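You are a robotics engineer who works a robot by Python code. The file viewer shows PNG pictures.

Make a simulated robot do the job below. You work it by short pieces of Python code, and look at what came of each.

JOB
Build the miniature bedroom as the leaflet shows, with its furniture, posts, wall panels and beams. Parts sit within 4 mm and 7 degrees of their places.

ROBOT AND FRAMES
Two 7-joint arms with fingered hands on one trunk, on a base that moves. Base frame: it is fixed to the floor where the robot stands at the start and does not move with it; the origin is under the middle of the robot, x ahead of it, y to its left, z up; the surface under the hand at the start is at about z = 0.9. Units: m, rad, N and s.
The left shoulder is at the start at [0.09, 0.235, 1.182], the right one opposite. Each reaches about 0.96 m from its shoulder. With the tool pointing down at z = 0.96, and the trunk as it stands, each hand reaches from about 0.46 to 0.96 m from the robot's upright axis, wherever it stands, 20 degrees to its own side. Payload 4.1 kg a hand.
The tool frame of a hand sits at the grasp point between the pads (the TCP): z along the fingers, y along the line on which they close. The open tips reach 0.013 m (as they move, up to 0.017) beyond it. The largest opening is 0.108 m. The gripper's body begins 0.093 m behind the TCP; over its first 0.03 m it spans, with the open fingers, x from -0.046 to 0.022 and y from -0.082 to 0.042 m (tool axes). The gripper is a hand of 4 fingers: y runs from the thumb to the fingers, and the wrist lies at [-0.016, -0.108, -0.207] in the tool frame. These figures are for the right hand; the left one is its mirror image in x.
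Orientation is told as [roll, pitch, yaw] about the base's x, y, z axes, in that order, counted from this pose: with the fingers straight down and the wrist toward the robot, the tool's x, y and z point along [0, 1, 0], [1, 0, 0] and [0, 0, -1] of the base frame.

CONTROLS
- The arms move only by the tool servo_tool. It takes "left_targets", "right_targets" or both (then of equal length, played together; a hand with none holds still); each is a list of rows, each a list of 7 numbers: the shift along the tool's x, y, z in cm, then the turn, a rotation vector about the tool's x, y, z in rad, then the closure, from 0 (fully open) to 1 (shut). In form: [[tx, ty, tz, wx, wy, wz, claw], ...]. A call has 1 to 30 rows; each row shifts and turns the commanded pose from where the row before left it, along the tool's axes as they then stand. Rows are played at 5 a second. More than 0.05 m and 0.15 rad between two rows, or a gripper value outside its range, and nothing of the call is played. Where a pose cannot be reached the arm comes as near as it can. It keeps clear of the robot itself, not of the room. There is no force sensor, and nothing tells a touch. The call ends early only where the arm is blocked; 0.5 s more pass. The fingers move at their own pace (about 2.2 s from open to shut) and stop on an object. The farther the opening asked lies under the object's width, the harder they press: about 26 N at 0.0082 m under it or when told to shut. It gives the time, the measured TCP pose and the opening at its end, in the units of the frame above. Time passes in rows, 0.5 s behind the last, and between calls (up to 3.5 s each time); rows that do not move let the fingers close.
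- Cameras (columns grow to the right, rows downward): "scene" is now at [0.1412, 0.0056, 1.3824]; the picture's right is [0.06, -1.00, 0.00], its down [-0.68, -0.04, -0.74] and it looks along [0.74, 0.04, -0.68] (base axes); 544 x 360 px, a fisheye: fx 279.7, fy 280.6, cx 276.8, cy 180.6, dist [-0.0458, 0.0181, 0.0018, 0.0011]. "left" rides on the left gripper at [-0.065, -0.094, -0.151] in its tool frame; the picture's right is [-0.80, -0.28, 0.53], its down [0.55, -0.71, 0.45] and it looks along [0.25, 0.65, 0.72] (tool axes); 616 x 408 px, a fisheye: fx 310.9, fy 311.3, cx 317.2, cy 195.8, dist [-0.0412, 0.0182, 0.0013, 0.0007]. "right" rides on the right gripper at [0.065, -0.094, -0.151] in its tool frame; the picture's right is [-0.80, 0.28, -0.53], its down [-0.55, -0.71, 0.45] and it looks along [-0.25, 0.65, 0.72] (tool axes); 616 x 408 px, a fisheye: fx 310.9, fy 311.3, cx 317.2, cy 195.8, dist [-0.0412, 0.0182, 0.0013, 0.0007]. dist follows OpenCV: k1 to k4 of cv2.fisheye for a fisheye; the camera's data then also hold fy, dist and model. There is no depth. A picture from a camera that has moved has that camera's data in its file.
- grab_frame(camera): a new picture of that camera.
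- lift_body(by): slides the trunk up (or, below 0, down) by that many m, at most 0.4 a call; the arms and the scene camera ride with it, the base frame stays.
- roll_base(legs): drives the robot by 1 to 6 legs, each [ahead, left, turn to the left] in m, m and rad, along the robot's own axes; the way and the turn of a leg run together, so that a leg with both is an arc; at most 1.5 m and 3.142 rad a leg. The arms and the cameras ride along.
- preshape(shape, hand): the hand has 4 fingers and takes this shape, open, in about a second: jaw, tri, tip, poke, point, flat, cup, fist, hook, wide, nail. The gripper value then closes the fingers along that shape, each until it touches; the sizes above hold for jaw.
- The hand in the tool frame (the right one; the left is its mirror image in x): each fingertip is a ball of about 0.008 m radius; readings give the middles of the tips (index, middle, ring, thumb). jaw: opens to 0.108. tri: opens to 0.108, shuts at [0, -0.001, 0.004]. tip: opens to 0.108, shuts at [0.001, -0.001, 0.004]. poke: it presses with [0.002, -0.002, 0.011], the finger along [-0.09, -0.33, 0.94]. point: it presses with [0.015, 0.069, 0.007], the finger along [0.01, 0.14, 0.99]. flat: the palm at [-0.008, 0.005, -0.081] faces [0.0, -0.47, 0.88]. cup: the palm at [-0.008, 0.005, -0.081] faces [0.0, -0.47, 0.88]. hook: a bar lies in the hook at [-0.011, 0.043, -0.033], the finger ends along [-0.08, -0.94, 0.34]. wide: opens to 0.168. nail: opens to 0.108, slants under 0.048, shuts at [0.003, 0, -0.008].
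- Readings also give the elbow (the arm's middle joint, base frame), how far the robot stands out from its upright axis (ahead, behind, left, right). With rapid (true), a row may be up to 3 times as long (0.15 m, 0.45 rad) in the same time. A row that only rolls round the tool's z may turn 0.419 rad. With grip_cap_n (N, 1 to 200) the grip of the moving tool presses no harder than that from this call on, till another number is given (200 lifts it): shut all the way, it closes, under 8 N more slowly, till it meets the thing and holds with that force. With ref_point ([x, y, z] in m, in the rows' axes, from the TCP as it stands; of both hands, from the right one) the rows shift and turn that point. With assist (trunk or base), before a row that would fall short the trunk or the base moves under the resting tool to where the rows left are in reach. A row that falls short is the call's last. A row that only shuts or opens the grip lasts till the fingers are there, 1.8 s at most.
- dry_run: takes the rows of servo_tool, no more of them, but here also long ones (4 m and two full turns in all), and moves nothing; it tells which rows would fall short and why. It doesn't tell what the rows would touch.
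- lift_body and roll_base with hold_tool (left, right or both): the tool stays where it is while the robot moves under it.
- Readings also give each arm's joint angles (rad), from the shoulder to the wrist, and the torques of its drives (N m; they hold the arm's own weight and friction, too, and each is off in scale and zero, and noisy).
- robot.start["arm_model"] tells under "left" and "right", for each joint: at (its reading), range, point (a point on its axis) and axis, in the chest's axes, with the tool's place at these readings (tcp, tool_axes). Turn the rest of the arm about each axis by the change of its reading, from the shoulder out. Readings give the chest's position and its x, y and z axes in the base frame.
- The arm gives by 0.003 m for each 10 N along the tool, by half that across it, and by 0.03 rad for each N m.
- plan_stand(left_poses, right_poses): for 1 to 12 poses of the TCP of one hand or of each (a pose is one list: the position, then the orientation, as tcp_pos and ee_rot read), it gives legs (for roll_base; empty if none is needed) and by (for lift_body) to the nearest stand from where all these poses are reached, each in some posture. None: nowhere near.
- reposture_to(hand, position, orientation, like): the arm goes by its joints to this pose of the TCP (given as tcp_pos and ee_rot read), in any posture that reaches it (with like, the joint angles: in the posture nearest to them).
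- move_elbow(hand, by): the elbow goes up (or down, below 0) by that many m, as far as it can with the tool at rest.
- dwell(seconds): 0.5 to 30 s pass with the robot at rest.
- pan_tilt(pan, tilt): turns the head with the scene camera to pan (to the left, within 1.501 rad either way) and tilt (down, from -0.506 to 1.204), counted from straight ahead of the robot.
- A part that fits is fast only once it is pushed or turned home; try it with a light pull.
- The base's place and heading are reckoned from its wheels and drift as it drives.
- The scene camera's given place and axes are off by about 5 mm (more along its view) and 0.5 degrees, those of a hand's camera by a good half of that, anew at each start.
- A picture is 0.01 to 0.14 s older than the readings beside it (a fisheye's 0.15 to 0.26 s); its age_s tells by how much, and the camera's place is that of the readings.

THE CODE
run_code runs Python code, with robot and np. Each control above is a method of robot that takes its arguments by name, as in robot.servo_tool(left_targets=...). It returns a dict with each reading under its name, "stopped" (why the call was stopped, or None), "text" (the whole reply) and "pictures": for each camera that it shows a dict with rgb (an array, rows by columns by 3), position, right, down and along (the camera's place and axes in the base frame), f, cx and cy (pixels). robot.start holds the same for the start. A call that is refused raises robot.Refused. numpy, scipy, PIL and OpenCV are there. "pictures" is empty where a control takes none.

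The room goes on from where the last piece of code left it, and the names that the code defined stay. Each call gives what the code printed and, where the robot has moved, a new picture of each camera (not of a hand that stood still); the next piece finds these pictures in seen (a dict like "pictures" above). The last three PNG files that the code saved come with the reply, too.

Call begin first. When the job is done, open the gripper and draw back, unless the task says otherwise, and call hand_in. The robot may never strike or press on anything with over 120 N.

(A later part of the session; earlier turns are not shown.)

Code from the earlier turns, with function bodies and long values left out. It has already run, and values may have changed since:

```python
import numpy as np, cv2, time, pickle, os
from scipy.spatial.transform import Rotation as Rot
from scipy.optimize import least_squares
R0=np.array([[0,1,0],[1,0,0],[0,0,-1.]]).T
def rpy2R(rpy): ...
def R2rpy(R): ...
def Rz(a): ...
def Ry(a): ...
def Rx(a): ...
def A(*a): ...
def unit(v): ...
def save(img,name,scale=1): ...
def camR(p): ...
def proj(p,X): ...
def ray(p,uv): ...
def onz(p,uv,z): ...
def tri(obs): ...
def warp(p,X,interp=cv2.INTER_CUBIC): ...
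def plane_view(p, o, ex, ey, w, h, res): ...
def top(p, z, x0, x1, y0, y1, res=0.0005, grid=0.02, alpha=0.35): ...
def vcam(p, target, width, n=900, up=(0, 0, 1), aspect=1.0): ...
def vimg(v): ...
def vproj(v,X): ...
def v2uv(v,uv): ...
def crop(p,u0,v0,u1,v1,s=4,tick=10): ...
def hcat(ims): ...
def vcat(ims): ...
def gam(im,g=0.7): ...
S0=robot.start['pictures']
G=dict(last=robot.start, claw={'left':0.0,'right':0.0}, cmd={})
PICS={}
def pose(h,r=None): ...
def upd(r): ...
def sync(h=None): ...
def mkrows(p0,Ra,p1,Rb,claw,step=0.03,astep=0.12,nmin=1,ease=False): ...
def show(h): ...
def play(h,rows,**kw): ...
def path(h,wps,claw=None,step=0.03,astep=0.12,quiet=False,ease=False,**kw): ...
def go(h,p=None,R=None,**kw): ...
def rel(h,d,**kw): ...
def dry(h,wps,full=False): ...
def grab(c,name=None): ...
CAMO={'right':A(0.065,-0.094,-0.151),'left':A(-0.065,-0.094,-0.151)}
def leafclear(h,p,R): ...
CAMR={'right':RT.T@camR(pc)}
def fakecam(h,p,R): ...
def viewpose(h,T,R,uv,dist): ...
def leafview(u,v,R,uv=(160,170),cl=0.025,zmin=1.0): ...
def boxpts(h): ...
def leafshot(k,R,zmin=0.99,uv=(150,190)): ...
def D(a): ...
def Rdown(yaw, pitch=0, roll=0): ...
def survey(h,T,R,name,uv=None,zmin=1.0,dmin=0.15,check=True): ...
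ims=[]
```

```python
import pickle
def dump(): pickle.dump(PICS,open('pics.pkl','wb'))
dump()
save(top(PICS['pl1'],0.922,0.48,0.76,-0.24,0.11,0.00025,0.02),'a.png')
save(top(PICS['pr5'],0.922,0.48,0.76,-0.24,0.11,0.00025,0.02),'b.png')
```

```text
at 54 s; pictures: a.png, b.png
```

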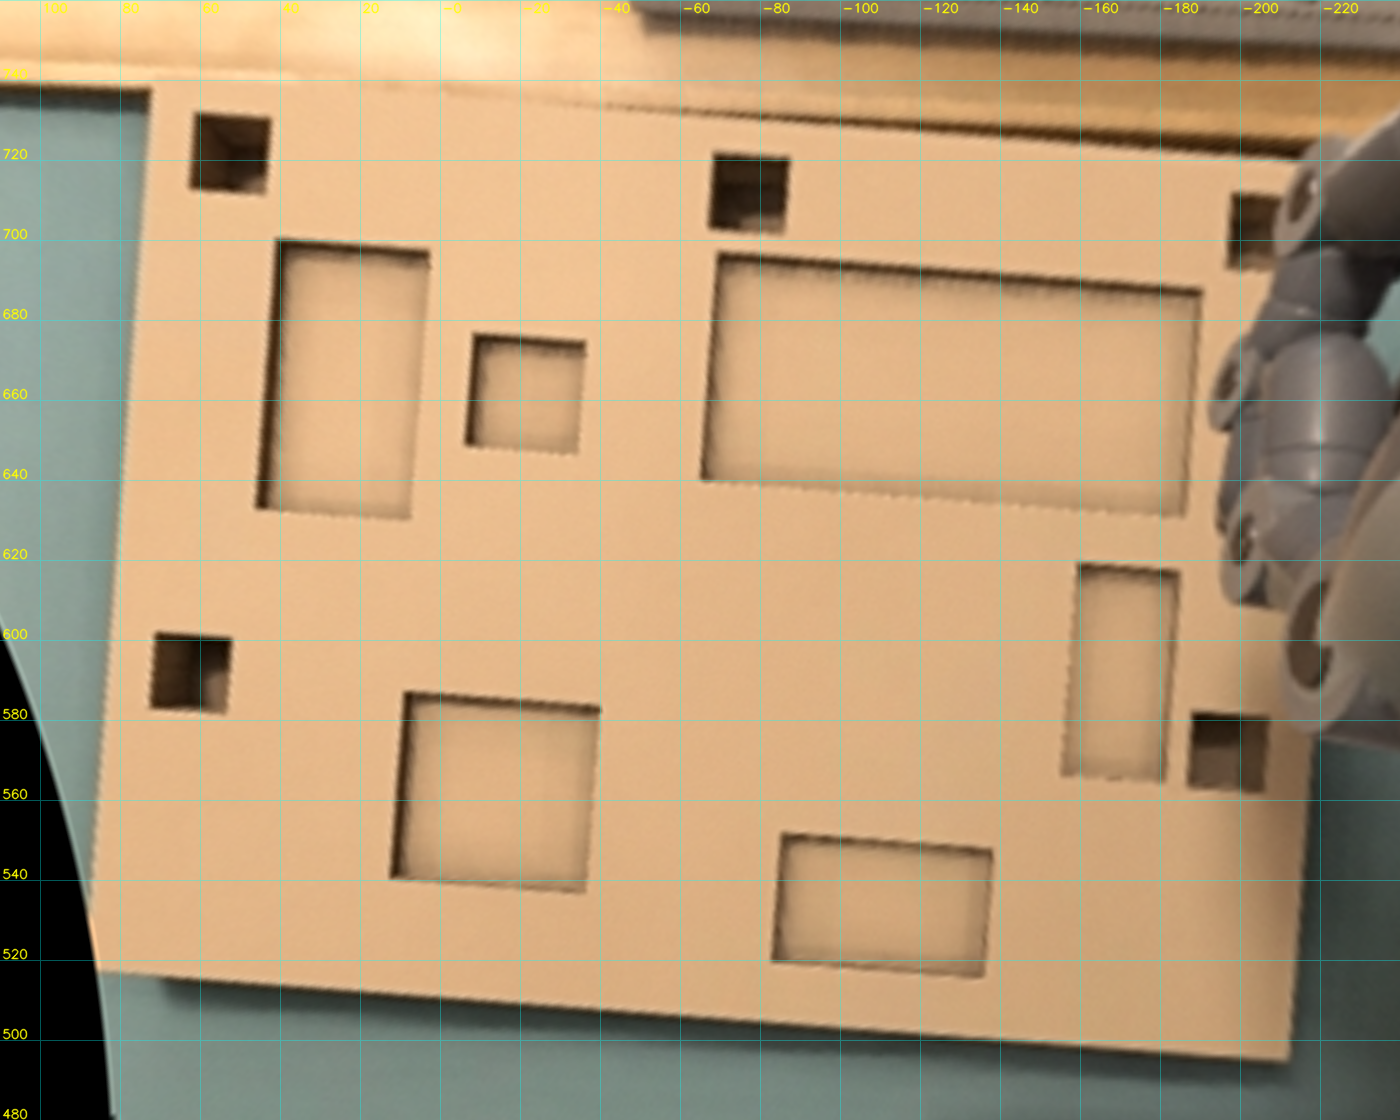

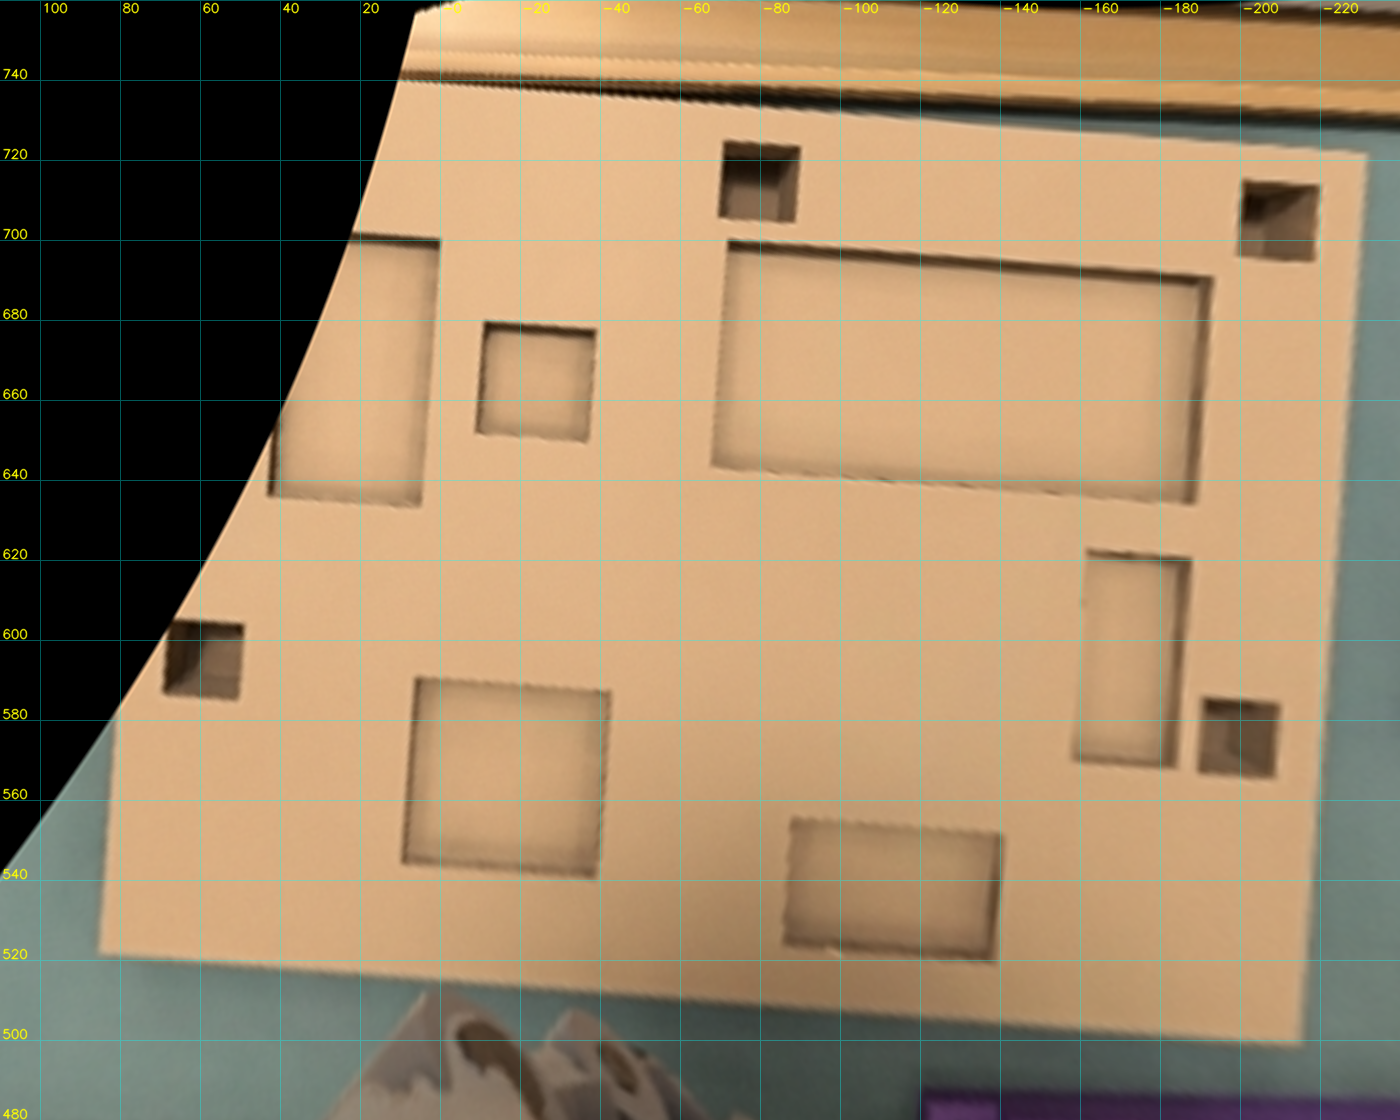

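```python
lib3=r'''
from scipy.ndimage import map_coordinates, gaussian_filter1d
def T4(p,R):
    T=np.eye(4); T[:3,:3]=R; T[:3,3]=p; return T
def Tx(T,X): return np.asarray(X,float)@T[:3,:3].T+T[:3,3]
def Tinv(T): return T4(-T[:3,:3].T@T[:3,3],T[:3,:3].T)
def T6(v): return T4(np.asarray(v[:3],float),Rot.from_rotvec(v[3:6]).as_matrix())
def V6(T): return np.r_[T[:3,3],Rot.from_matrix(T[:3,:3]).as_rotvec()]
def Tp(x,y,z,yaw): return T4(A(x,y,z),Rz(yaw))
def camT(p): return T4(p['position'],camR(p))
def withT(p,T):
    c=dict(p); c.update(position=T[:3,3].copy(),right=T[:3,0].copy(),down=T[:3,1].copy(),along=T[:3,2].copy()); return c
def sample(img,uv):
    sh=uv.shape[:-1]; u=uv.reshape(-1,2).astype(np.float32)
    n=len(u); m=int(np.ceil(n/1000)); pad=np.zeros((m*1000,2),np.float32); pad[:n]=u; pad=pad.reshape(m,1000,2)
    o=cv2.remap(img,pad[...,0],pad[...,1],cv2.INTER_CUBIC,borderMode=cv2.BORDER_REPLICATE)
    return o.reshape(m*1000,-1)[:n].reshape(sh+(-1,))
def infov(p,uv,m=4):
    H,W=p['rgb'].shape[:2]
    ok=(uv[...,0]>m)&(uv[...,0]<W-m)&(uv[...,1]>m)&(uv[...,1]<H-m)
    return ok&(np.hypot(uv[...,0]-p['cx'],uv[...,1]-p['cy'])<(312 if W>600 else 285))
def profiles(p,X,Tg,Nn,srch,tang=1.5):
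    uv=proj(p,X); t=proj(p,X+Tg*1e-4)-uv; t/=np.linalg.norm(t,axis=-1,keepdims=True)+1e-12
    n=np.stack([-t[:,1],t[:,0]],-1); o=proj(p,X+Nn*1e-4)-uv
    n*=np.where((n*o).sum(-1)<0,-1,1)[:,None]
    s=np.arange(-srch-3,srch+3.001,0.25); tt=np.linspace(-tang,tang,5)
    pts=uv[:,None,None,:]+s[None,:,None,None]*n[:,None,None,:]+tt[None,None,:,None]*t[:,None,None,:]
    pr=sample(p['rgb'].astype(np.float32),pts).mean(2)
    return uv,n,s,pr
def istan(c):
    r,g,b=c[...,0],c[...,1],c[...,2]
    return (r>95)&(g/(r+1e-6)>0.68)&(g/(r+1e-6)<0.88)&(b/(r+1e-6)>0.42)&(b/(r+1e-6)<0.72)
def rectpts(r,sp=0.004,mar=0.002):
    # r: cx,cy,sx,sy ; returns side index,t in(-.5,.5)
    out=[]
    for k in range(4):
        L=r[3] if k<2 else r[2]; n=max(3,int((L-2*mar)/sp)+1)
        out+=[(k,t) for t in np.linspace(-0.5+mar/L,0.5-mar/L,n)]
    return np.array(out)
def rectX(r,kt,z=0):
    k=kt[:,0].astype(int); t=kt[:,1]; r=np.broadcast_to(np.asarray(r,float),(len(k),4))
    sx=np.choose(k,[0.5+0*t,-0.5+0*t,t,t]); sy=np.choose(k,[t,t,0.5+0*t,-0.5+0*t])
    return np.stack([r[:,0]+sx*r[:,2],r[:,1]+sy*r[:,3],0*t+z],-1)
RN=np.array([[1,0,0],[-1,0,0],[0,1,0],[0,-1,0.]]); RT_=np.array([[0,1,0],[0,1,0],[1,0,0],[1,0,0.]])
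def plate_obs(p,TP,rects,srch,names=None,gmin=3.0,mask=None):
    ob=[]
    for i,(nm,r) in enumerate(rects.items()):
        if names is not None and nm not in names: continue
        kt=rectpts(r,0.008 if nm=='outer' else 0.004); k=kt[:,0].astype(int)
        X=Tx(TP,rectX(r,kt)); Nn=RN[k]@TP[:3,:3].T*(-1 if nm=='outer' else 1); Tg=RT_[k]@TP[:3,:3].T
        uv,n,s,pr=profiles(p,X,Tg,Nn,srch)
        g=gaussian_filter1d(pr[...,0]*0.6+pr[...,1]*0.4,2.0,axis=1,order=1)*4
        ok=infov(p,uv)&(((X-p['position'])@p['along'])>0.02)
        for j in np.where(ok)[0]:
            if mask is not None and mask[int(uv[j,1]),int(uv[j,0])]: continue
            gg=np.where(np.abs(s)<=srch,g[j],-1e9); m=int(np.argmax(gg))
            if gg[m]<gmin or abs(s[m])>=srch-0.2: continue
            if not istan(pr[j,min(m+10,len(s)-1)]): continue
            if nm!='outer':
                c=pr[j,max(m-6,0)]
                if not(c[0]>c[1]*1.1 and c[1]>c[2]*1.1): continue
            a,b,c=g[j,m-1:m+2]; ds=0.25*0.5*(a-c)/(a-2*b+c-1e-9)
            q=uv[j]+n[j]*(s[m]+ds)
            ob.append((i,kt[j,0],kt[j,1],q[0],q[1],n[j,0],n[j,1],min(1,gg[m]/15)))
    return np.array(ob).reshape(-1,8)
def drawpoly(im,pts,col,closed=True,th=1):
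    cv2.polylines(im,[np.round(np.asarray(pts)*16).astype(np.int32)],closed,col,th,cv2.LINE_AA,4)
def rectloop(r,z=0,n=8):
    c=np.array([[.5,.5],[.5,-.5],[-.5,-.5],[-.5,.5],[.5,.5]])*r[2:4]+r[:2]
    pts=np.concatenate([np.linspace(c[i],c[i+1],n,endpoint=False) for i in range(4)])
    return np.c_[pts,np.full(len(pts),z)]
'''
open('lib3.py','w').write(lib3); exec(lib3)
def px(u,v): return A(0.76-v/4000,0.11-u/4000,0.922)
yaw0=np.arctan2(-(722-712)/1.0,129.6); yaw0=D(-4.4)
TP=Tp(0.71175,-0.07725,0.922,yaw0); Ti=Tinv(TP)
def mk(c):
    q=Tx(Ti,[px(*a) for a in c])[:,:2]; cc=q.mean(0); return np.r_[cc,2*np.abs(q-cc).mean(0)]
RECT={'desk':mk([(275,238),(432,250),(411,520),(255,508)]),'chair':mk([(473,332),(587,341),(578,455),(465,446)]),'bed':mk([(717,252),(1203,288),(1186,518),(700,480)]),
'stand':mk([(1077,562),(1182,570),(1166,783),(1061,775)]),'arm':mk([(404,690),(602,706),(586,893),(389,878)]),'dresser':mk([(781,832),(995,848),(985,977),(771,961)])}
for nm,c in dict(BL=(0,.13),BM=(0,0),BR=(0,-.13),FL=(-.13,.13),FR=(-.13,-.13)).items(): RECT[nm]=A(c[0],c[1],.0195,.0195)
a=Tx(Ti,px(151,88)); b=Tx(Ti,px(1290,1061)); RECT['outer']=np.r_[(a+b)[:2]/2,np.abs(a-b)[:2]]
for k,v in RECT.items(): print(k,np.round(v*1000,1))
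def fit_cam(p,TP,sr=(8,4,2),prior=(0.004,0.02),names=None,mask=None,verbose=False):
    T0=camT(p); v=np.zeros(6); RR=np.array(list(RECT.values()))
    for s in sr:
        ob=plate_obs(withT(p,T0@T6(v)),TP,RECT,s,names,mask=mask)
        X=Tx(TP,rectX(RR[ob[:,0].astype(int)],ob[:,1:3]))
        def f(v):
            e=((proj(withT(p,T0@T6(v)),X)-ob[:,3:5])*ob[:,5:7]).sum(1)*ob[:,7]
            return np.r_[e/0.25,v[:3]/prior[0],v[3:]/prior[1]]
        o=least_squares(f,v,loss='soft_l1' if s>3 else 'cauchy',x_scale=[.001]*3+[.005]*3); v=o.x
    e=o.fun[:-6]*0.25
    if verbose: print('n',len(ob),'med',round(float(np.median(np.abs(e))),3),'dv',np.round(v[:3]*1000,1),np.round(np.degrees(v[3:]),2))
    return withT(p,T0@T6(v)),ob
PICS['s_r']=dict(S0['right'],tcp=pose('right',robot.start),cam='right'); PICS['s_l']=dict(S0['left'],tcp=pose('left',robot.start),cam='left')
names=['pl0','pl1','pl2','pr1','pr5','pr6','s_r']
FC={}
for k in names: FC[k]=fit_cam(PICS[k],TP,verbose=True)
```

```text
desk [-54.1  97.6  67.7  39.2]
chair [-54.3  51.8  28.6  28.5]
bed [-43.8 -54.1  57.4 121.9]
stand [-112.4 -102.    53.4   26.3]
arm [-154.1   51.8   47.    49.5]
dresser [-174.8  -47.    32.3   53.6]
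BL [  0.  130.   19.5  19.5]
BM [ 0.   0.  19.5 19.5]
BR [   0.  -130.    19.5   19.5]
FL [-130.   130.    19.5   19.5]
FR [-130.  -130.    19.5   19.5]
outer [-95.6  -0.2 220.7 302.6]
n 404 med 0.142 dv [ 1.   1.8 -0.4] [-0.02 -0.09  0.06]
n 436 med 0.12 dv [1.  0.1 0.6] [ 0.01 -0.19  0.04]
n 428 med 0.108 dv [-2.2 -0.1 -0.4] [ 0.12 -0.14  0.02]
n 133 med 0.093 dv [12.9  7.9  0.5] [-0.34 -0.81 -0.45]
n 408 med 0.143 dv [2.5 0.9 0.4] [-0.07  0.3  -0.1 ]
n 421 med 0.117 dv [ 2.3  3.9 -0.6] [-0.28  0.17 -0.11]
n 497 med 0.143 dv [10.5 -0.9 -4. ] [-0.24 -0.69  0.21]
at 54 s; pictures: none, as the robot has not moved
```

```python
MOUNT={'right':np.zeros(6),'left':np.zeros(6),'scene':np.zeros(6)}
def BA(names,FC,TP,fitrect=True,sig=(0.0007,0.0015),srch=2,fitcams=('right',)):
    keys=list(RECT.keys()); RR0=np.array(list(RECT.values()))
    obs={k:plate_obs(FC[k],TP,RECT,srch) for k in names}
    nR=RR0.size; nc=len(fitcams)
    yaw=np.arctan2(TP[1,0],TP[0,0])
    def unpack(x):
        T=Tp(*(TP[:3,3]+x[:3]),yaw+x[3]); T[:3,:3]=Rx(x[4])@Ry(x[5])@T[:3,:3]
        RR=RR0+x[6:6+nR].reshape(-1,4)*(1 if fitrect else 0)
        M=dict(MOUNT); 
        for i,c in enumerate(fitcams): M[c]=x[6+nR+6*i:12+nR+6*i]
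        return T,RR,M,x[6+nR+6*nc:].reshape(-1,6)
    def cams(M,dv): return {k:withT(PICS[k],camT(PICS[k])@T6(M[PICS[k]['cam']])@T6(dv[i])) for i,k in enumerate(names)}
    def f(x):
        T,RR,M,dv=unpack(x); C=cams(M,dv); es=[]
        for k in names:
            ob=obs[k]; X=Tx(T,rectX(RR[ob[:,0].astype(int)],ob[:,1:3]))
            e=((proj(C[k],X)-ob[:,3:5])*ob[:,5:7]).sum(1)*ob[:,7]/0.25
            es.append(np.sign(e)*np.sqrt(np.log1p(e**2))*0.5)
        iBM=keys.index('BM')
        es+=[dv[:,:3].ravel()/sig[0],dv[:,3:].ravel()/sig[1],RR[iBM,:2]/1e-6,x[6:6+nR]/0.01,x[4:6]/0.0005]
        for c in fitcams: es+=[M[c][:3]/0.003,M[c][3:]/0.005]
        return np.concatenate(es)
    x0=np.zeros(6+nR+6*nc+6*len(names))
    for i,c in enumerate(fitcams): x0[6+nR+6*i:12+nR+6*i]=MOUNT[c]
    for i,k in enumerate(names): x0[6+nR+6*nc+6*i:][:6]=V6(Tinv(camT(PICS[k])@T6(MOUNT[PICS[k]['cam']]))@camT(FC[k]))
    o=least_squares(f,x0,x_scale=0.001,max_nfev=40)
    T,RR,M,dv=unpack(o.x); cov=np.linalg.pinv(o.jac.T@o.jac); sd=np.sqrt(np.diag(cov))
    print('plate',np.round(T[:3,3]*1000,2),np.degrees(Rot.from_matrix(T[:3,:3]).as_euler('xyz')),'sd',np.round(sd[:3]*1000,2))
    for i,c in enumerate(fitcams): print(c,np.round(M[c][:3]*1000,2),np.round(np.degrees(M[c][3:]),3),'sd',np.round(sd[6+nR+6*i:][:3]*1000,2),np.round(np.degrees(sd[9+nR+6*i:][:3]),2))
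    for i,k in enumerate(names): print(k,len(obs[k]),np.round(dv[i,:3]*1000,2),np.round(np.degrees(dv[i,3:]),2))
    return T,dict(zip(keys,RR)),M,cams(M,dv)
names=['pl0','pl1','pl2','pr5','pr6']
FC={k:(v[0] if isinstance(v,tuple) else v) for k,v in FC.items()}
for it in range(2):
    TP,RECT,MOUNT,C=BA(names,FC,TP); FC.update(C)
for k,v in RECT.items(): print(k,np.round(v*1000,2))
def cal(p): return withT(p,camT(p)@T6(MOUNT[p['cam']]))
def ovl(c,s=2):
    im=crop(c,0,0,c['rgb'].shape[1],c['rgb'].shape[0],s,0)
    for r in RECT.values(): drawpoly(im,proj(c,Tx(TP,rectloop(r)))*s,(0,255,0))
    return im
save(ovl(cal(PICS['pr1'])),'a.png'); save(ovl(cal(PICS['s_r'])),'b.png')
```

```text
plate [712.28 -78.78 930.87] [-0.0206 -0.0111 -4.0481] sd [1.05 0.58 2.92]
right [ 2.74 -3.04 -1.75] [ 0.055 -0.024 -0.327] sd [1.23 1.04 2.31] [0.12 0.09 0.19]
pl0 404 [-0.04 -0.5  -0.36] [ 0.03 -0.05  0.04]
pl1 436 [ 0.58 -0.51  0.48] [0.04 0.   0.02]
pl2 428 [-0.77  0.32  0.05] [ 0.04 -0.08 -0.06]
pr5 408 [ 0.05 -0.33 -0.54] [ 0.02  0.09 -0.01]
pr6 421 [0.34 0.85 0.26] [-0.12  0.03 -0.01]
plate [711.35 -78.69 932.6 ] [-0.0202 -0.0119 -4.0523] sd [1.05 0.58 2.91]
right [ 2.19 -3.41 -0.66] [ 0.049 -0.022 -0.326] sd [1.23 1.04 2.31] [0.12 0.09 0.19]
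pl0 396 [-0.13 -0.51 -0.42] [ 0.03 -0.05  0.04]
pl1 426 [ 0.46 -0.45  0.5 ] [0.03 0.   0.01]
pl2 421 [-0.72  0.39  0.07] [ 0.04 -0.08 -0.06]
pr5 401 [ 0.19 -0.22 -0.56] [ 0.02  0.09 -0.01]
pr6 413 [0.32 0.6  0.37] [-0.12  0.04 -0.01]
desk [-52.3   94.46  65.68  37.62]
chair [-52.3   50.26  27.48  27.61]
bed [-42.27 -52.27  55.63 118.06]
stand [-108.58  -98.5    51.78   25.63]
arm [-148.88   50.33   45.84   47.78]
dresser [-168.98  -45.28   31.71   51.9 ]
BL [  0.08 125.76  18.6   18.64]
BM [-0.   -0.   18.68 18.64]
BR [  -0.06 -125.7    18.61   18.59]
FL [-125.7   125.81   18.62   18.66]
FR [-125.71 -125.78   18.61   18.75]
outer [-93.16  -0.09 212.11 291.96]
at 54 s; pictures: a.png, b.png
```

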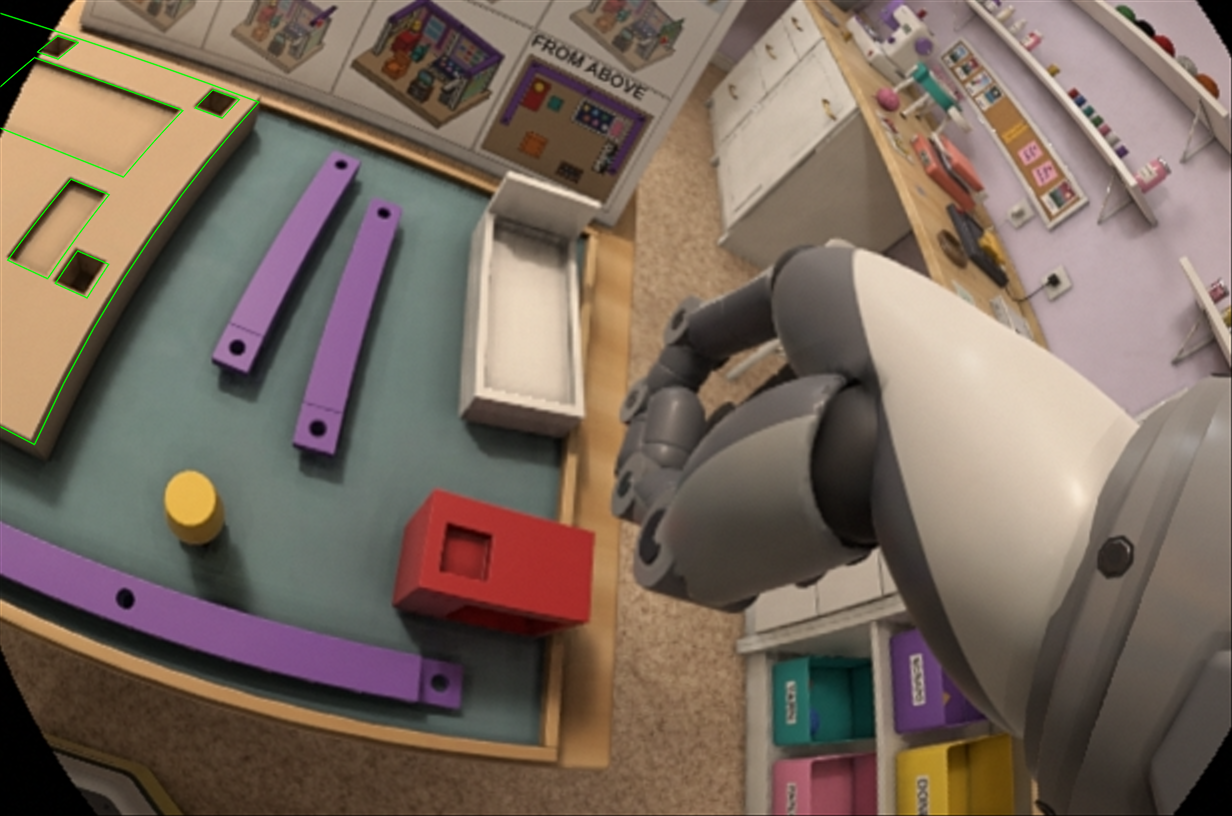

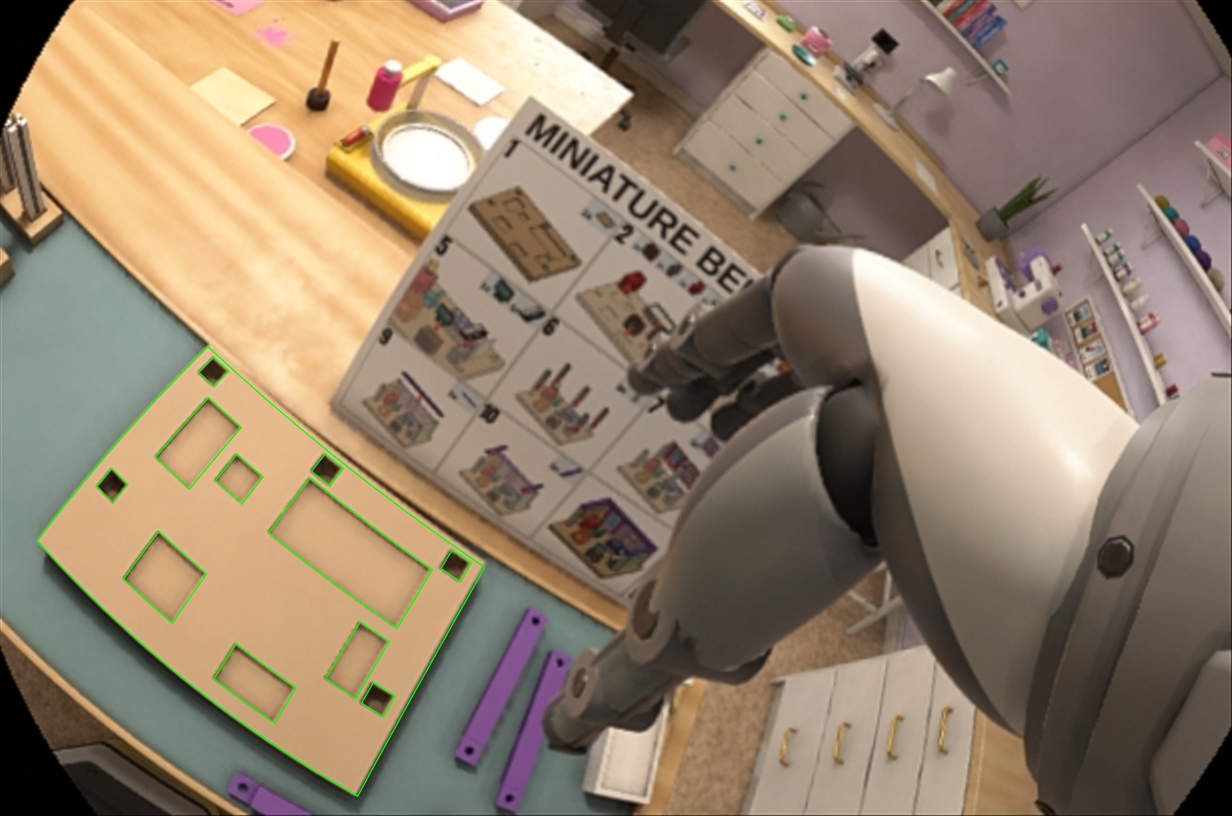

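```python
print(G['last']['right_joint angles'])
rel('right',[0,-0.02,0.04])
ims=[]
for i,(T,yaw,pit,rol,dm) in enumerate([((0.62,-0.07,0.93),-60,30,0,0.2),((0.62,-0.07,0.93),-60,0,25,0.2),((0.62,-0.07,0.93),-40,-20,0,0.2),((0.62,-0.07,0.93),-20,0,-25,0.2),((0.62,-0.07,0.93),-10,30,20,0.2),((0.62,-0.07,0.93),-30,15,0,0.38)]):
    pc=survey('right',T,Rdown(yaw,pit,rol),'pc%d'%i,zmin=0.99,dmin=dm)
    if pc: ims.append(pc['rgb'])
save(vcat([hcat(ims[i:i+3]) for i in range(0,len(ims),3)]),'a.png')
names=['pl0','pl1','pl2','pr5','pr6','s_r','pr1','pr2','cell9']+[k for k in PICS if k.startswith('pc')]
for k in names: FC[k]=fit_cam(cal(PICS[k]),TP,sr=(5,3,2),prior=(0.002,0.005),verbose=True)[0]
for it in range(2):
    TP,RECT,MOUNT,C=BA(names,FC,TP); FC.update(C)
for k,v in RECT.items(): print(k,np.round(v*1000,2))
```

```text
[1.991, 0.499, -1.873, 1.501, -1.166, 1.756, -0.208]
right pos [ 0.527  -0.0668  1.0427] rpy(deg) [   0.1    0.  -100. ] w 0.0000 | err mm [-3.4  1.3  0.7] deg [-0.  -0.1 -0. ]
pc0 [ 0.558 -0.148  1.009] 0.26
pc1 [ 0.484 -0.119  1.005] 0.305
pc2 [ 0.538 -0.121  1.001] 0.25
pc3 [ 0.613 -0.136  0.995] 0.2
pc4 [ 0.617 -0.209  1.022] 0.31
pc5 [ 0.565 -0.16   1.134] 0.38
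n 386 med 0.081 dv [-0.  -0.4 -0.4] [ 0.04 -0.07  0.05]
n 416 med 0.064 dv [ 0.6 -0.5  0.6] [ 0.01 -0.03  0.01]
n 412 med 0.054 dv [-0.6  0.5  0.1] [ 0.06 -0.1  -0.05]
n 390 med 0.099 dv [-0.1 -0.1 -0.7] [ 0.06  0.15 -0.02]
n 402 med 0.076 dv [0.3 0.5 0.4] [-0.14  0.03 -0.02]
n 447 med 0.107 dv [4.  0.6 1.7] [-0.05 -0.34  0.13]
n 128 med 0.063 dv [4.6 1.  1.7] [-0.02 -0.55 -0.11]
n 37 med 0.049 dv [ 1.3 -0.8  1.4] [ 0.08  0.07 -0.04]
n 97 med 0.11 dv [ 0.5 -2.   0.4] [0.08 0.01 0.06]
n 423 med 0.062 dv [ 0.9  0.8 -0.6] [ 0.06 -0.02 -0.06]
n 431 med 0.07 dv [ 2.1 -0.8 -0.5] [-0.08 -0.13  0.16]
n 406 med 0.095 dv [0.1 0.3 0. ] [-0.08  0.   -0.07]
n 377 med 0.1 dv [-0.4  1.2 -0.7] [-0.11  0.06 -0.06]
n 436 med 0.075 dv [ 0.7  0.8 -0.4] [ 0.11 -0.02 -0.1 ]
n 447 med 0.133 dv [ 2.  -0.  -1.4] [-0.08 -0.1  -0.08]
plate [710.82 -78.34 932.89] [-0.0244 -0.0008 -4.1187] sd [0.37 0.35 0.68]
right [ 1.4  -3.29  0.54] [ 0.018 -0.001 -0.295] sd [0.45 0.4  0.68] [0.05 0.04 0.06]
pl0 386 [-0.53 -0.62 -0.36] [ 0.04 -0.06  0.06]
pl1 416 [-0.01 -0.75  0.69] [0.03 0.01 0.04]
pl2 412 [-0.89 -0.14  0.37] [ 0.04 -0.07 -0.04]
pr5 390 [ 0.23  0.13 -0.59] [ 0.01  0.1  -0.01]
pr6 402 [0.09 0.62 0.37] [-0.12  0.03  0.  ]
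s_r 447 [-0.08  0.39  1.14] [-0.01  0.02 -0.  ]
pr1 128 [ 0.08  0.09 -0.33] [ 0.05 -0.06 -0.02]
pr2 37 [-0.12 -0.41  0.13] [ 0.02 -0.    0.01]
cell9 97 [ 0.46 -0.84  0.17] [0.04 0.04 0.02]
pc0 423 [ 0.2   0.59 -0.5 ] [ 0.03  0.   -0.05]
pc1 431 [ 0.8  -0.66 -0.13] [-0.02 -0.05  0.16]
pc2 405 [-0.31  0.09  0.27] [-0.05  0.02 -0.04]
pc3 377 [-0.28  0.89 -0.85] [-0.11  0.04 -0.04]
pc4 436 [-0.07  0.24  0.2 ] [ 0.05 -0.01 -0.08]
pc5 447 [ 0.5   0.21 -0.55] [-0.01 -0.01 -0.04]
plate [710.8  -78.35 932.88] [-0.0242 -0.0015 -4.1159] sd [0.37 0.35 0.68]
right [ 1.4  -3.28  0.57] [ 0.019 -0.002 -0.296] sd [0.45 0.4  0.68] [0.05 0.04 0.06]
pl0 384 [-0.52 -0.63 -0.36] [ 0.04 -0.06  0.06]
pl1 416 [-0.   -0.76  0.69] [0.03 0.01 0.04]
pl2 411 [-0.9  -0.12  0.37] [ 0.04 -0.07 -0.04]
pr5 389 [ 0.23  0.14 -0.6 ] [ 0.02  0.1  -0.01]
pr6 401 [0.09 0.61 0.37] [-0.12  0.03  0.  ]
s_r 445 [-0.09  0.4   1.15] [-0.01  0.02 -0.  ]
pr1 127 [ 0.07  0.07 -0.33] [ 0.05 -0.06 -0.02]
pr2 36 [-0.13 -0.41  0.13] [ 0.02 -0.    0.02]
cell9 97 [ 0.46 -0.83  0.16] [0.04 0.04 0.01]
pc0 421 [ 0.21  0.58 -0.5 ] [ 0.03  0.   -0.05]
pc1 429 [ 0.8  -0.66 -0.12] [-0.02 -0.05  0.16]
pc2 404 [-0.31  0.08  0.26] [-0.05  0.02 -0.04]
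pc3 375 [-0.27  0.91 -0.85] [-0.1   0.04 -0.03]
pc4 434 [-0.07  0.24  0.21] [ 0.05 -0.01 -0.08]
pc5 445 [ 0.5   0.21 -0.55] [-0.02 -0.01 -0.03]
desk [-51.86  93.68  65.2   37.32]
chair [-51.86  49.86  27.3   27.36]
bed [-41.89 -51.86  55.23 117.11]
stand [-107.72  -97.74   51.38   25.41]
arm [-147.7    49.9    45.43   47.35]
dresser [-167.64  -44.88   31.47   51.45]
BL [  0.09 124.7   18.42  18.46]
BM [ 0.    0.   18.48 18.44]
BR [  -0.   -124.69   18.43   18.4 ]
FL [-124.71  124.76   18.43   18.5 ]
FR [-124.67 -124.75   18.48   18.52]
outer [-92.36  -0.11 210.55 289.51]
at 70 s; pictures: scene, right, a.png
```

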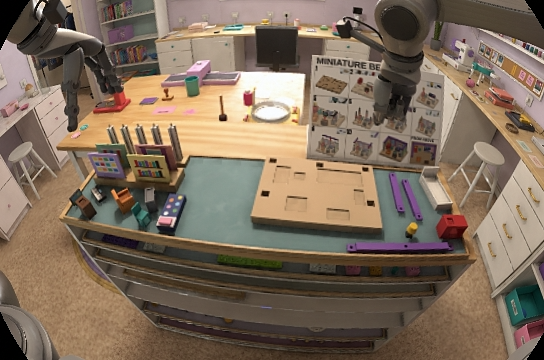

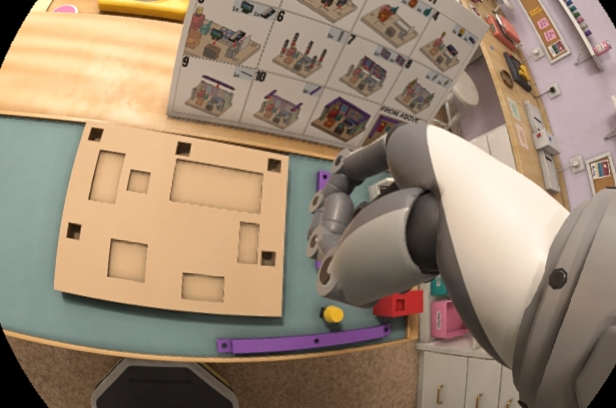

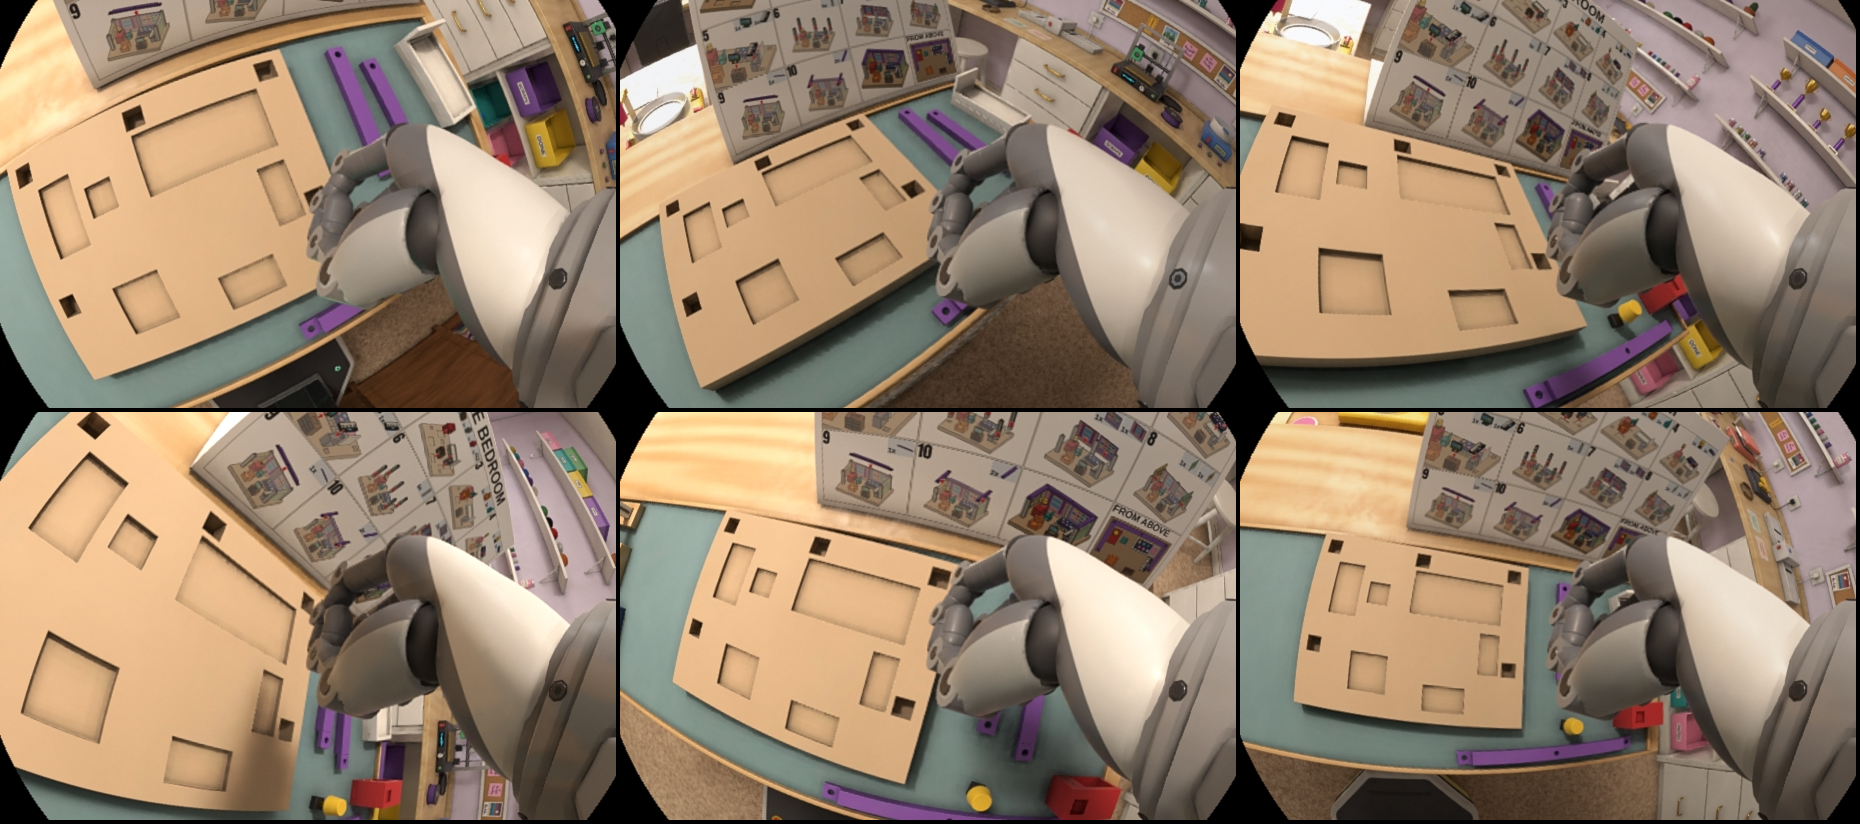

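```python
sc=125/124.71
for k,c in dict(desk=(-52,94),chair=(-52,50),bed=(-42,-52),stand=(-108,-98),arm=(-148,50),dresser=(-168,-45),BL=(0,125),BM=(0,0),BR=(0,-125),FL=(-125,125),FR=(-125,-125),outer=(-92.58,-0.05)).items():
    RECT[k]=np.r_[A(c)/1000,RECT[k][2:]*sc]
go('right',[0.55,-0.42,1.13],Rdown(-40))
upd(robot.preshape(shape='fist',hand='left'))
ims=[]
for i,(T,yaw,pit,rol,dm) in enumerate([((0.62,-0.05,0.93),20,15,0,0.38),((0.62,-0.05,0.93),-15,15,0,0.2),((0.62,-0.05,0.93),20,0,25,0.2),((0.62,-0.05,0.93),40,-20,0,0.2),((0.62,-0.05,0.93),30,30,-20,0.2),((0.62,-0.05,0.93),60,0,-25,0.2),((0.62,-0.05,0.93),70,25,0,0.2),((0.62,-0.05,0.93),110,0,0,0.2),((0.62,-0.05,0.93),150,0,0,0.2)]):
    pc=survey('left',T,Rdown(yaw,pit,rol),'lc%d'%i,zmin=1.0,dmin=dm)
    if pc: ims.append(pc['rgb'])
save(vcat([hcat(ims[i:i+3]) for i in range(0,len(ims),3)]),'a.png')
```

```text
right pos [ 0.5476 -0.4198  1.13  ] rpy(deg) [  0.2   0.  -40. ] w 0.0000 | err mm [-2.4  0.2  0. ] deg [ 0.1 -0.1 -0. ]
lc0 [0.577 0.03  1.133] 0.38
lc1 [0.65  0.026 1.006] 0.25
lc2 [0.605 0.001 1.003] 0.215
lc3 [ 0.529 -0.019  1.011] 0.27
lc4 [0.57  0.067 1.033] 0.315
lc5 [ 0.485 -0.016  1.015] 0.315
lc6 [ 0.55  -0.001  1.013] 0.26
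lc7 [ 0.546 -0.082  0.992] 0.235
lc8 [ 0.584 -0.122  0.992] 0.235
at 98 s; pictures: scene, right, left, a.png
```

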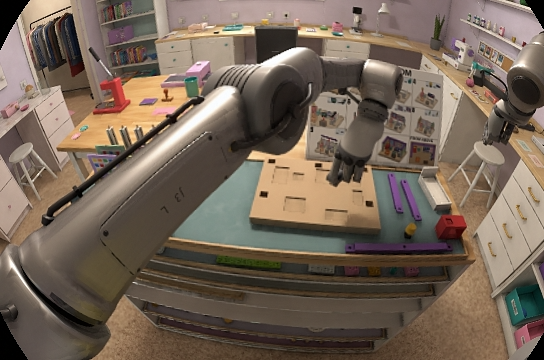

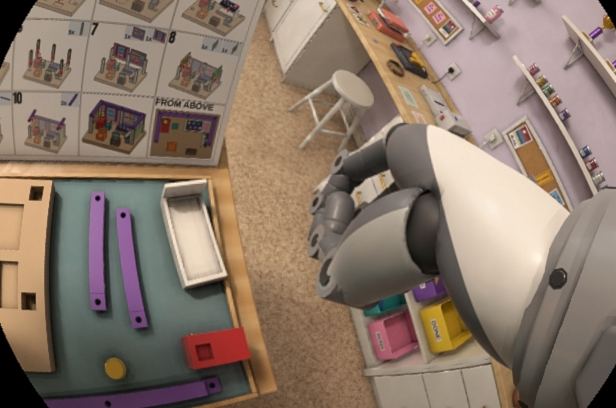

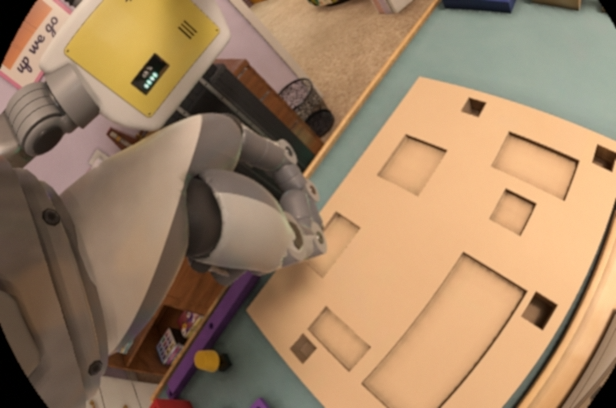

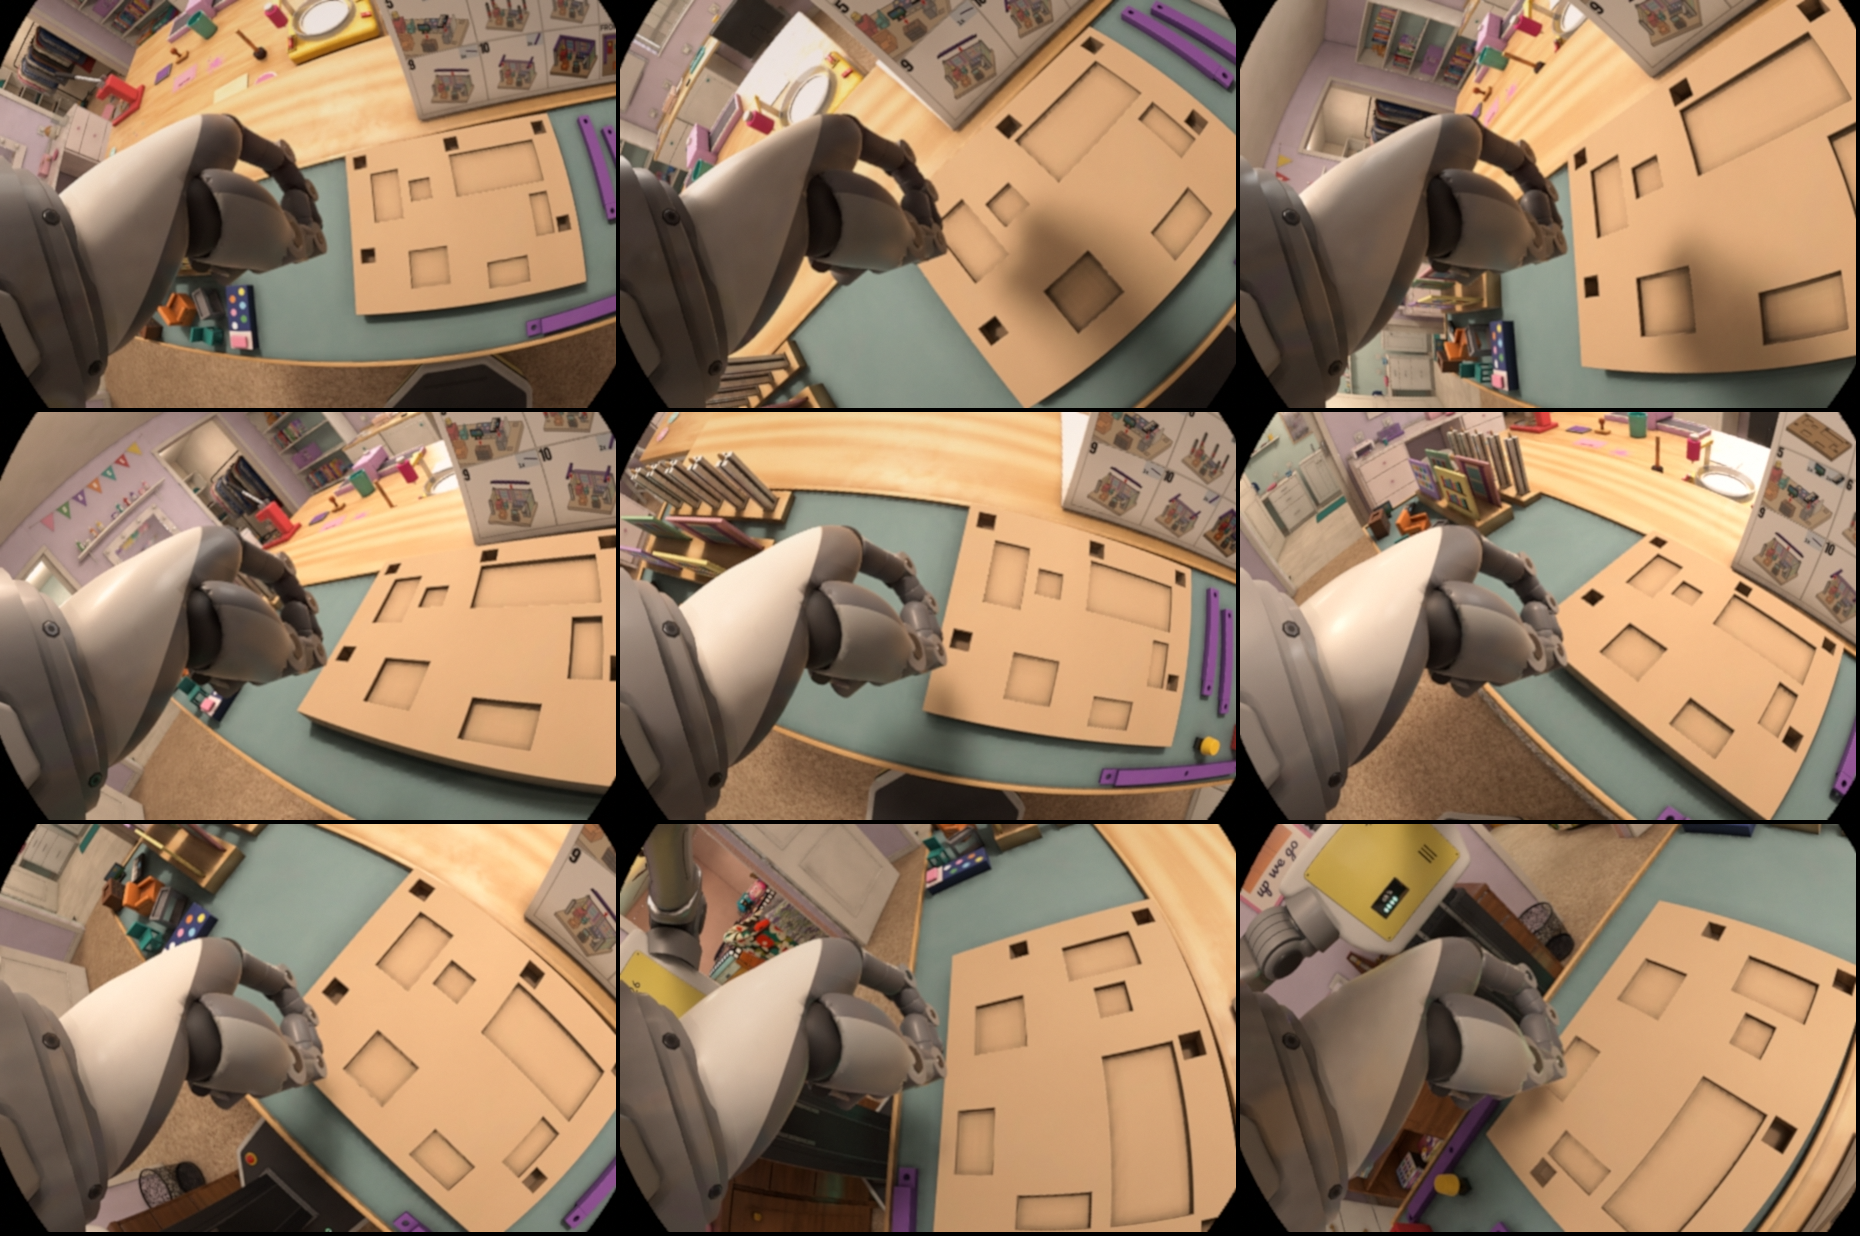

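```python
ln=[k for k in PICS if k.startswith('lc')]+['s_l']
for k in ln: FC[k]=fit_cam(cal(PICS[k]),TP,sr=(8,4,2),prior=(0.004,0.01),verbose=True)[0]
names2=names+ln
for it in range(2):
    TP,_,MOUNT,C=BA(names2,FC,TP,fitrect=False,fitcams=('right','left')) if it==0 else (TP,None,MOUNT,C); FC.update(C)
dump()
rel('left',[0,0.05,0.09])
ims=[]
for i,(T,yaw,pit,rol,dm) in enumerate([((0.60,0.40,0.93),130,0,0,0.2),((0.60,0.42,0.93),90,10,0,0.2),((0.60,0.42,0.93),50,15,0,0.2),((0.62,0.42,0.93),10,15,0,0.2)]):
    pc=survey('left',T,Rdown(yaw,pit,rol),'ls%d'%i,zmin=1.08,dmin=dm)
    if pc: ims.append(pc['rgb'])
save(vcat([hcat(ims[i:i+2]) for i in range(0,len(ims),2)]),'a.png',1.4)
```

```text
n 444 med 0.124 dv [2.  3.9 0. ] [ 0.15  0.09 -0.24]
n 394 med 0.126 dv [ 1.7  1.6 -0.9] [-0.05  0.21 -0.1 ]
n 355 med 0.134 dv [ 0.9  3.7 -0.9] [-0.1   0.39 -0.08]
n 394 med 0.146 dv [-0.4  2.   0.2] [-0.2   0.36 -0.19]
n 440 med 0.106 dv [ 0.1  4.8 -1.4] [ 0.13  0.27 -0.14]
n 429 med 0.118 dv [-0.1  4.7 -0.9] [ 0.12  0.23 -0.31]
n 403 med 0.101 dv [-0.1  4.  -0.4] [-0.02  0.27 -0.17]
n 366 med 0.15 dv [-1.8  1.8  0.7] [-0.24  0.23 -0.12]
n 378 med 0.083 dv [-0.6  0.3  2.5] [-0.14  0.26 -0.14]
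n 419 med 0.114 dv [1.9 3.  0.4] [-0.13  0.34 -0.11]
plate [711.91 -78.18 932.63] [-0.0225  0.0115 -4.1803] sd [0.23 0.24 0.49]
right [ 1.23 -3.88  0.23] [-0.009  0.014 -0.249] sd [0.34 0.32 0.43] [0.04 0.04 0.05]
left [0.37 2.   0.44] [-0.066  0.29  -0.088] sd [0.37 0.34 0.44] [0.05 0.04 0.05]
pl0 385 [-0.79 -0.75 -0.42] [ 0.03 -0.07  0.06]
pl1 415 [ 0.19 -0.98  0.79] [0.05 0.01 0.05]
pl2 411 [-0.27 -0.16  0.75] [ 0.06 -0.05 -0.03]
pr5 389 [ 0.03  1.01 -1.2 ] [-0.02  0.08 -0.02]
pr6 401 [-0.41  1.08 -0.17] [-0.13  0.02 -0.  ]
s_r 445 [0.33 0.24 1.15] [ 0.01  0.05 -0.  ]
pr1 127 [ 0.3   0.35 -0.08] [ 0.04 -0.03 -0.03]
pr2 36 [-0.04 -0.29  0.25] [0.02 0.01 0.01]
cell9 97 [ 0.21 -1.24  0.34] [0.06 0.03 0.03]
pc0 421 [ 0.05  0.49 -0.61] [ 0.03 -0.03 -0.05]
pc1 429 [ 0.4  -0.52 -0.08] [-0.03 -0.05  0.15]
pc2 405 [-0.66 -0.03  0.38] [-0.07  0.02 -0.07]
pc3 375 [-0.18  0.48 -0.62] [-0.12  0.03 -0.05]
pc4 434 [0.29 0.08 0.26] [ 0.08 -0.02 -0.06]
pc5 445 [ 0.61  0.02 -0.73] [-0.   -0.01 -0.03]
lc0 444 [ 0.38 -0.33  0.72] [ 0.06 -0.05 -0.03]
lc1 393 [ 0.26 -0.81 -0.32] [ 0.04 -0.    0.02]
lc2 355 [ 0.51  0.84 -0.56] [-0.    0.08  0.05]
lc3 394 [-0.19 -0.4   0.56] [-0.05  0.04 -0.06]
lc4 440 [-0.42  0.63 -1.21] [0.03 0.01 0.04]
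lc5 429 [-0.09  0.96 -0.42] [ 0.04 -0.01 -0.08]
lc6 403 [ 0.    0.63 -0.63] [ 0.   -0.    0.01]
lc7 366 [-1.06 -0.35  0.07] [-0.08 -0.06  0.01]
lc8 378 [-0.   -1.16  1.45] [ 0.   -0.02 -0.01]
s_l 419 [0.62 0.09 0.38] [-0.05  0.03  0.05]
left pos [ 0.5818 -0.0693  1.0838] rpy(deg) [ -0.1   0.1 150.1] w 0.0000 | err mm [-2.   2.6  2. ] deg [ 0.1 -0.1  0.1]
ls0 [0.561 0.312 1.073] 0.325
ls1 [0.514 0.403 1.078] 0.325
ls2 [0.531 0.472 1.084] 0.33
ls3 [0.6   0.504 1.084] 0.33
at 112 s; pictures: scene, left, a.png
```

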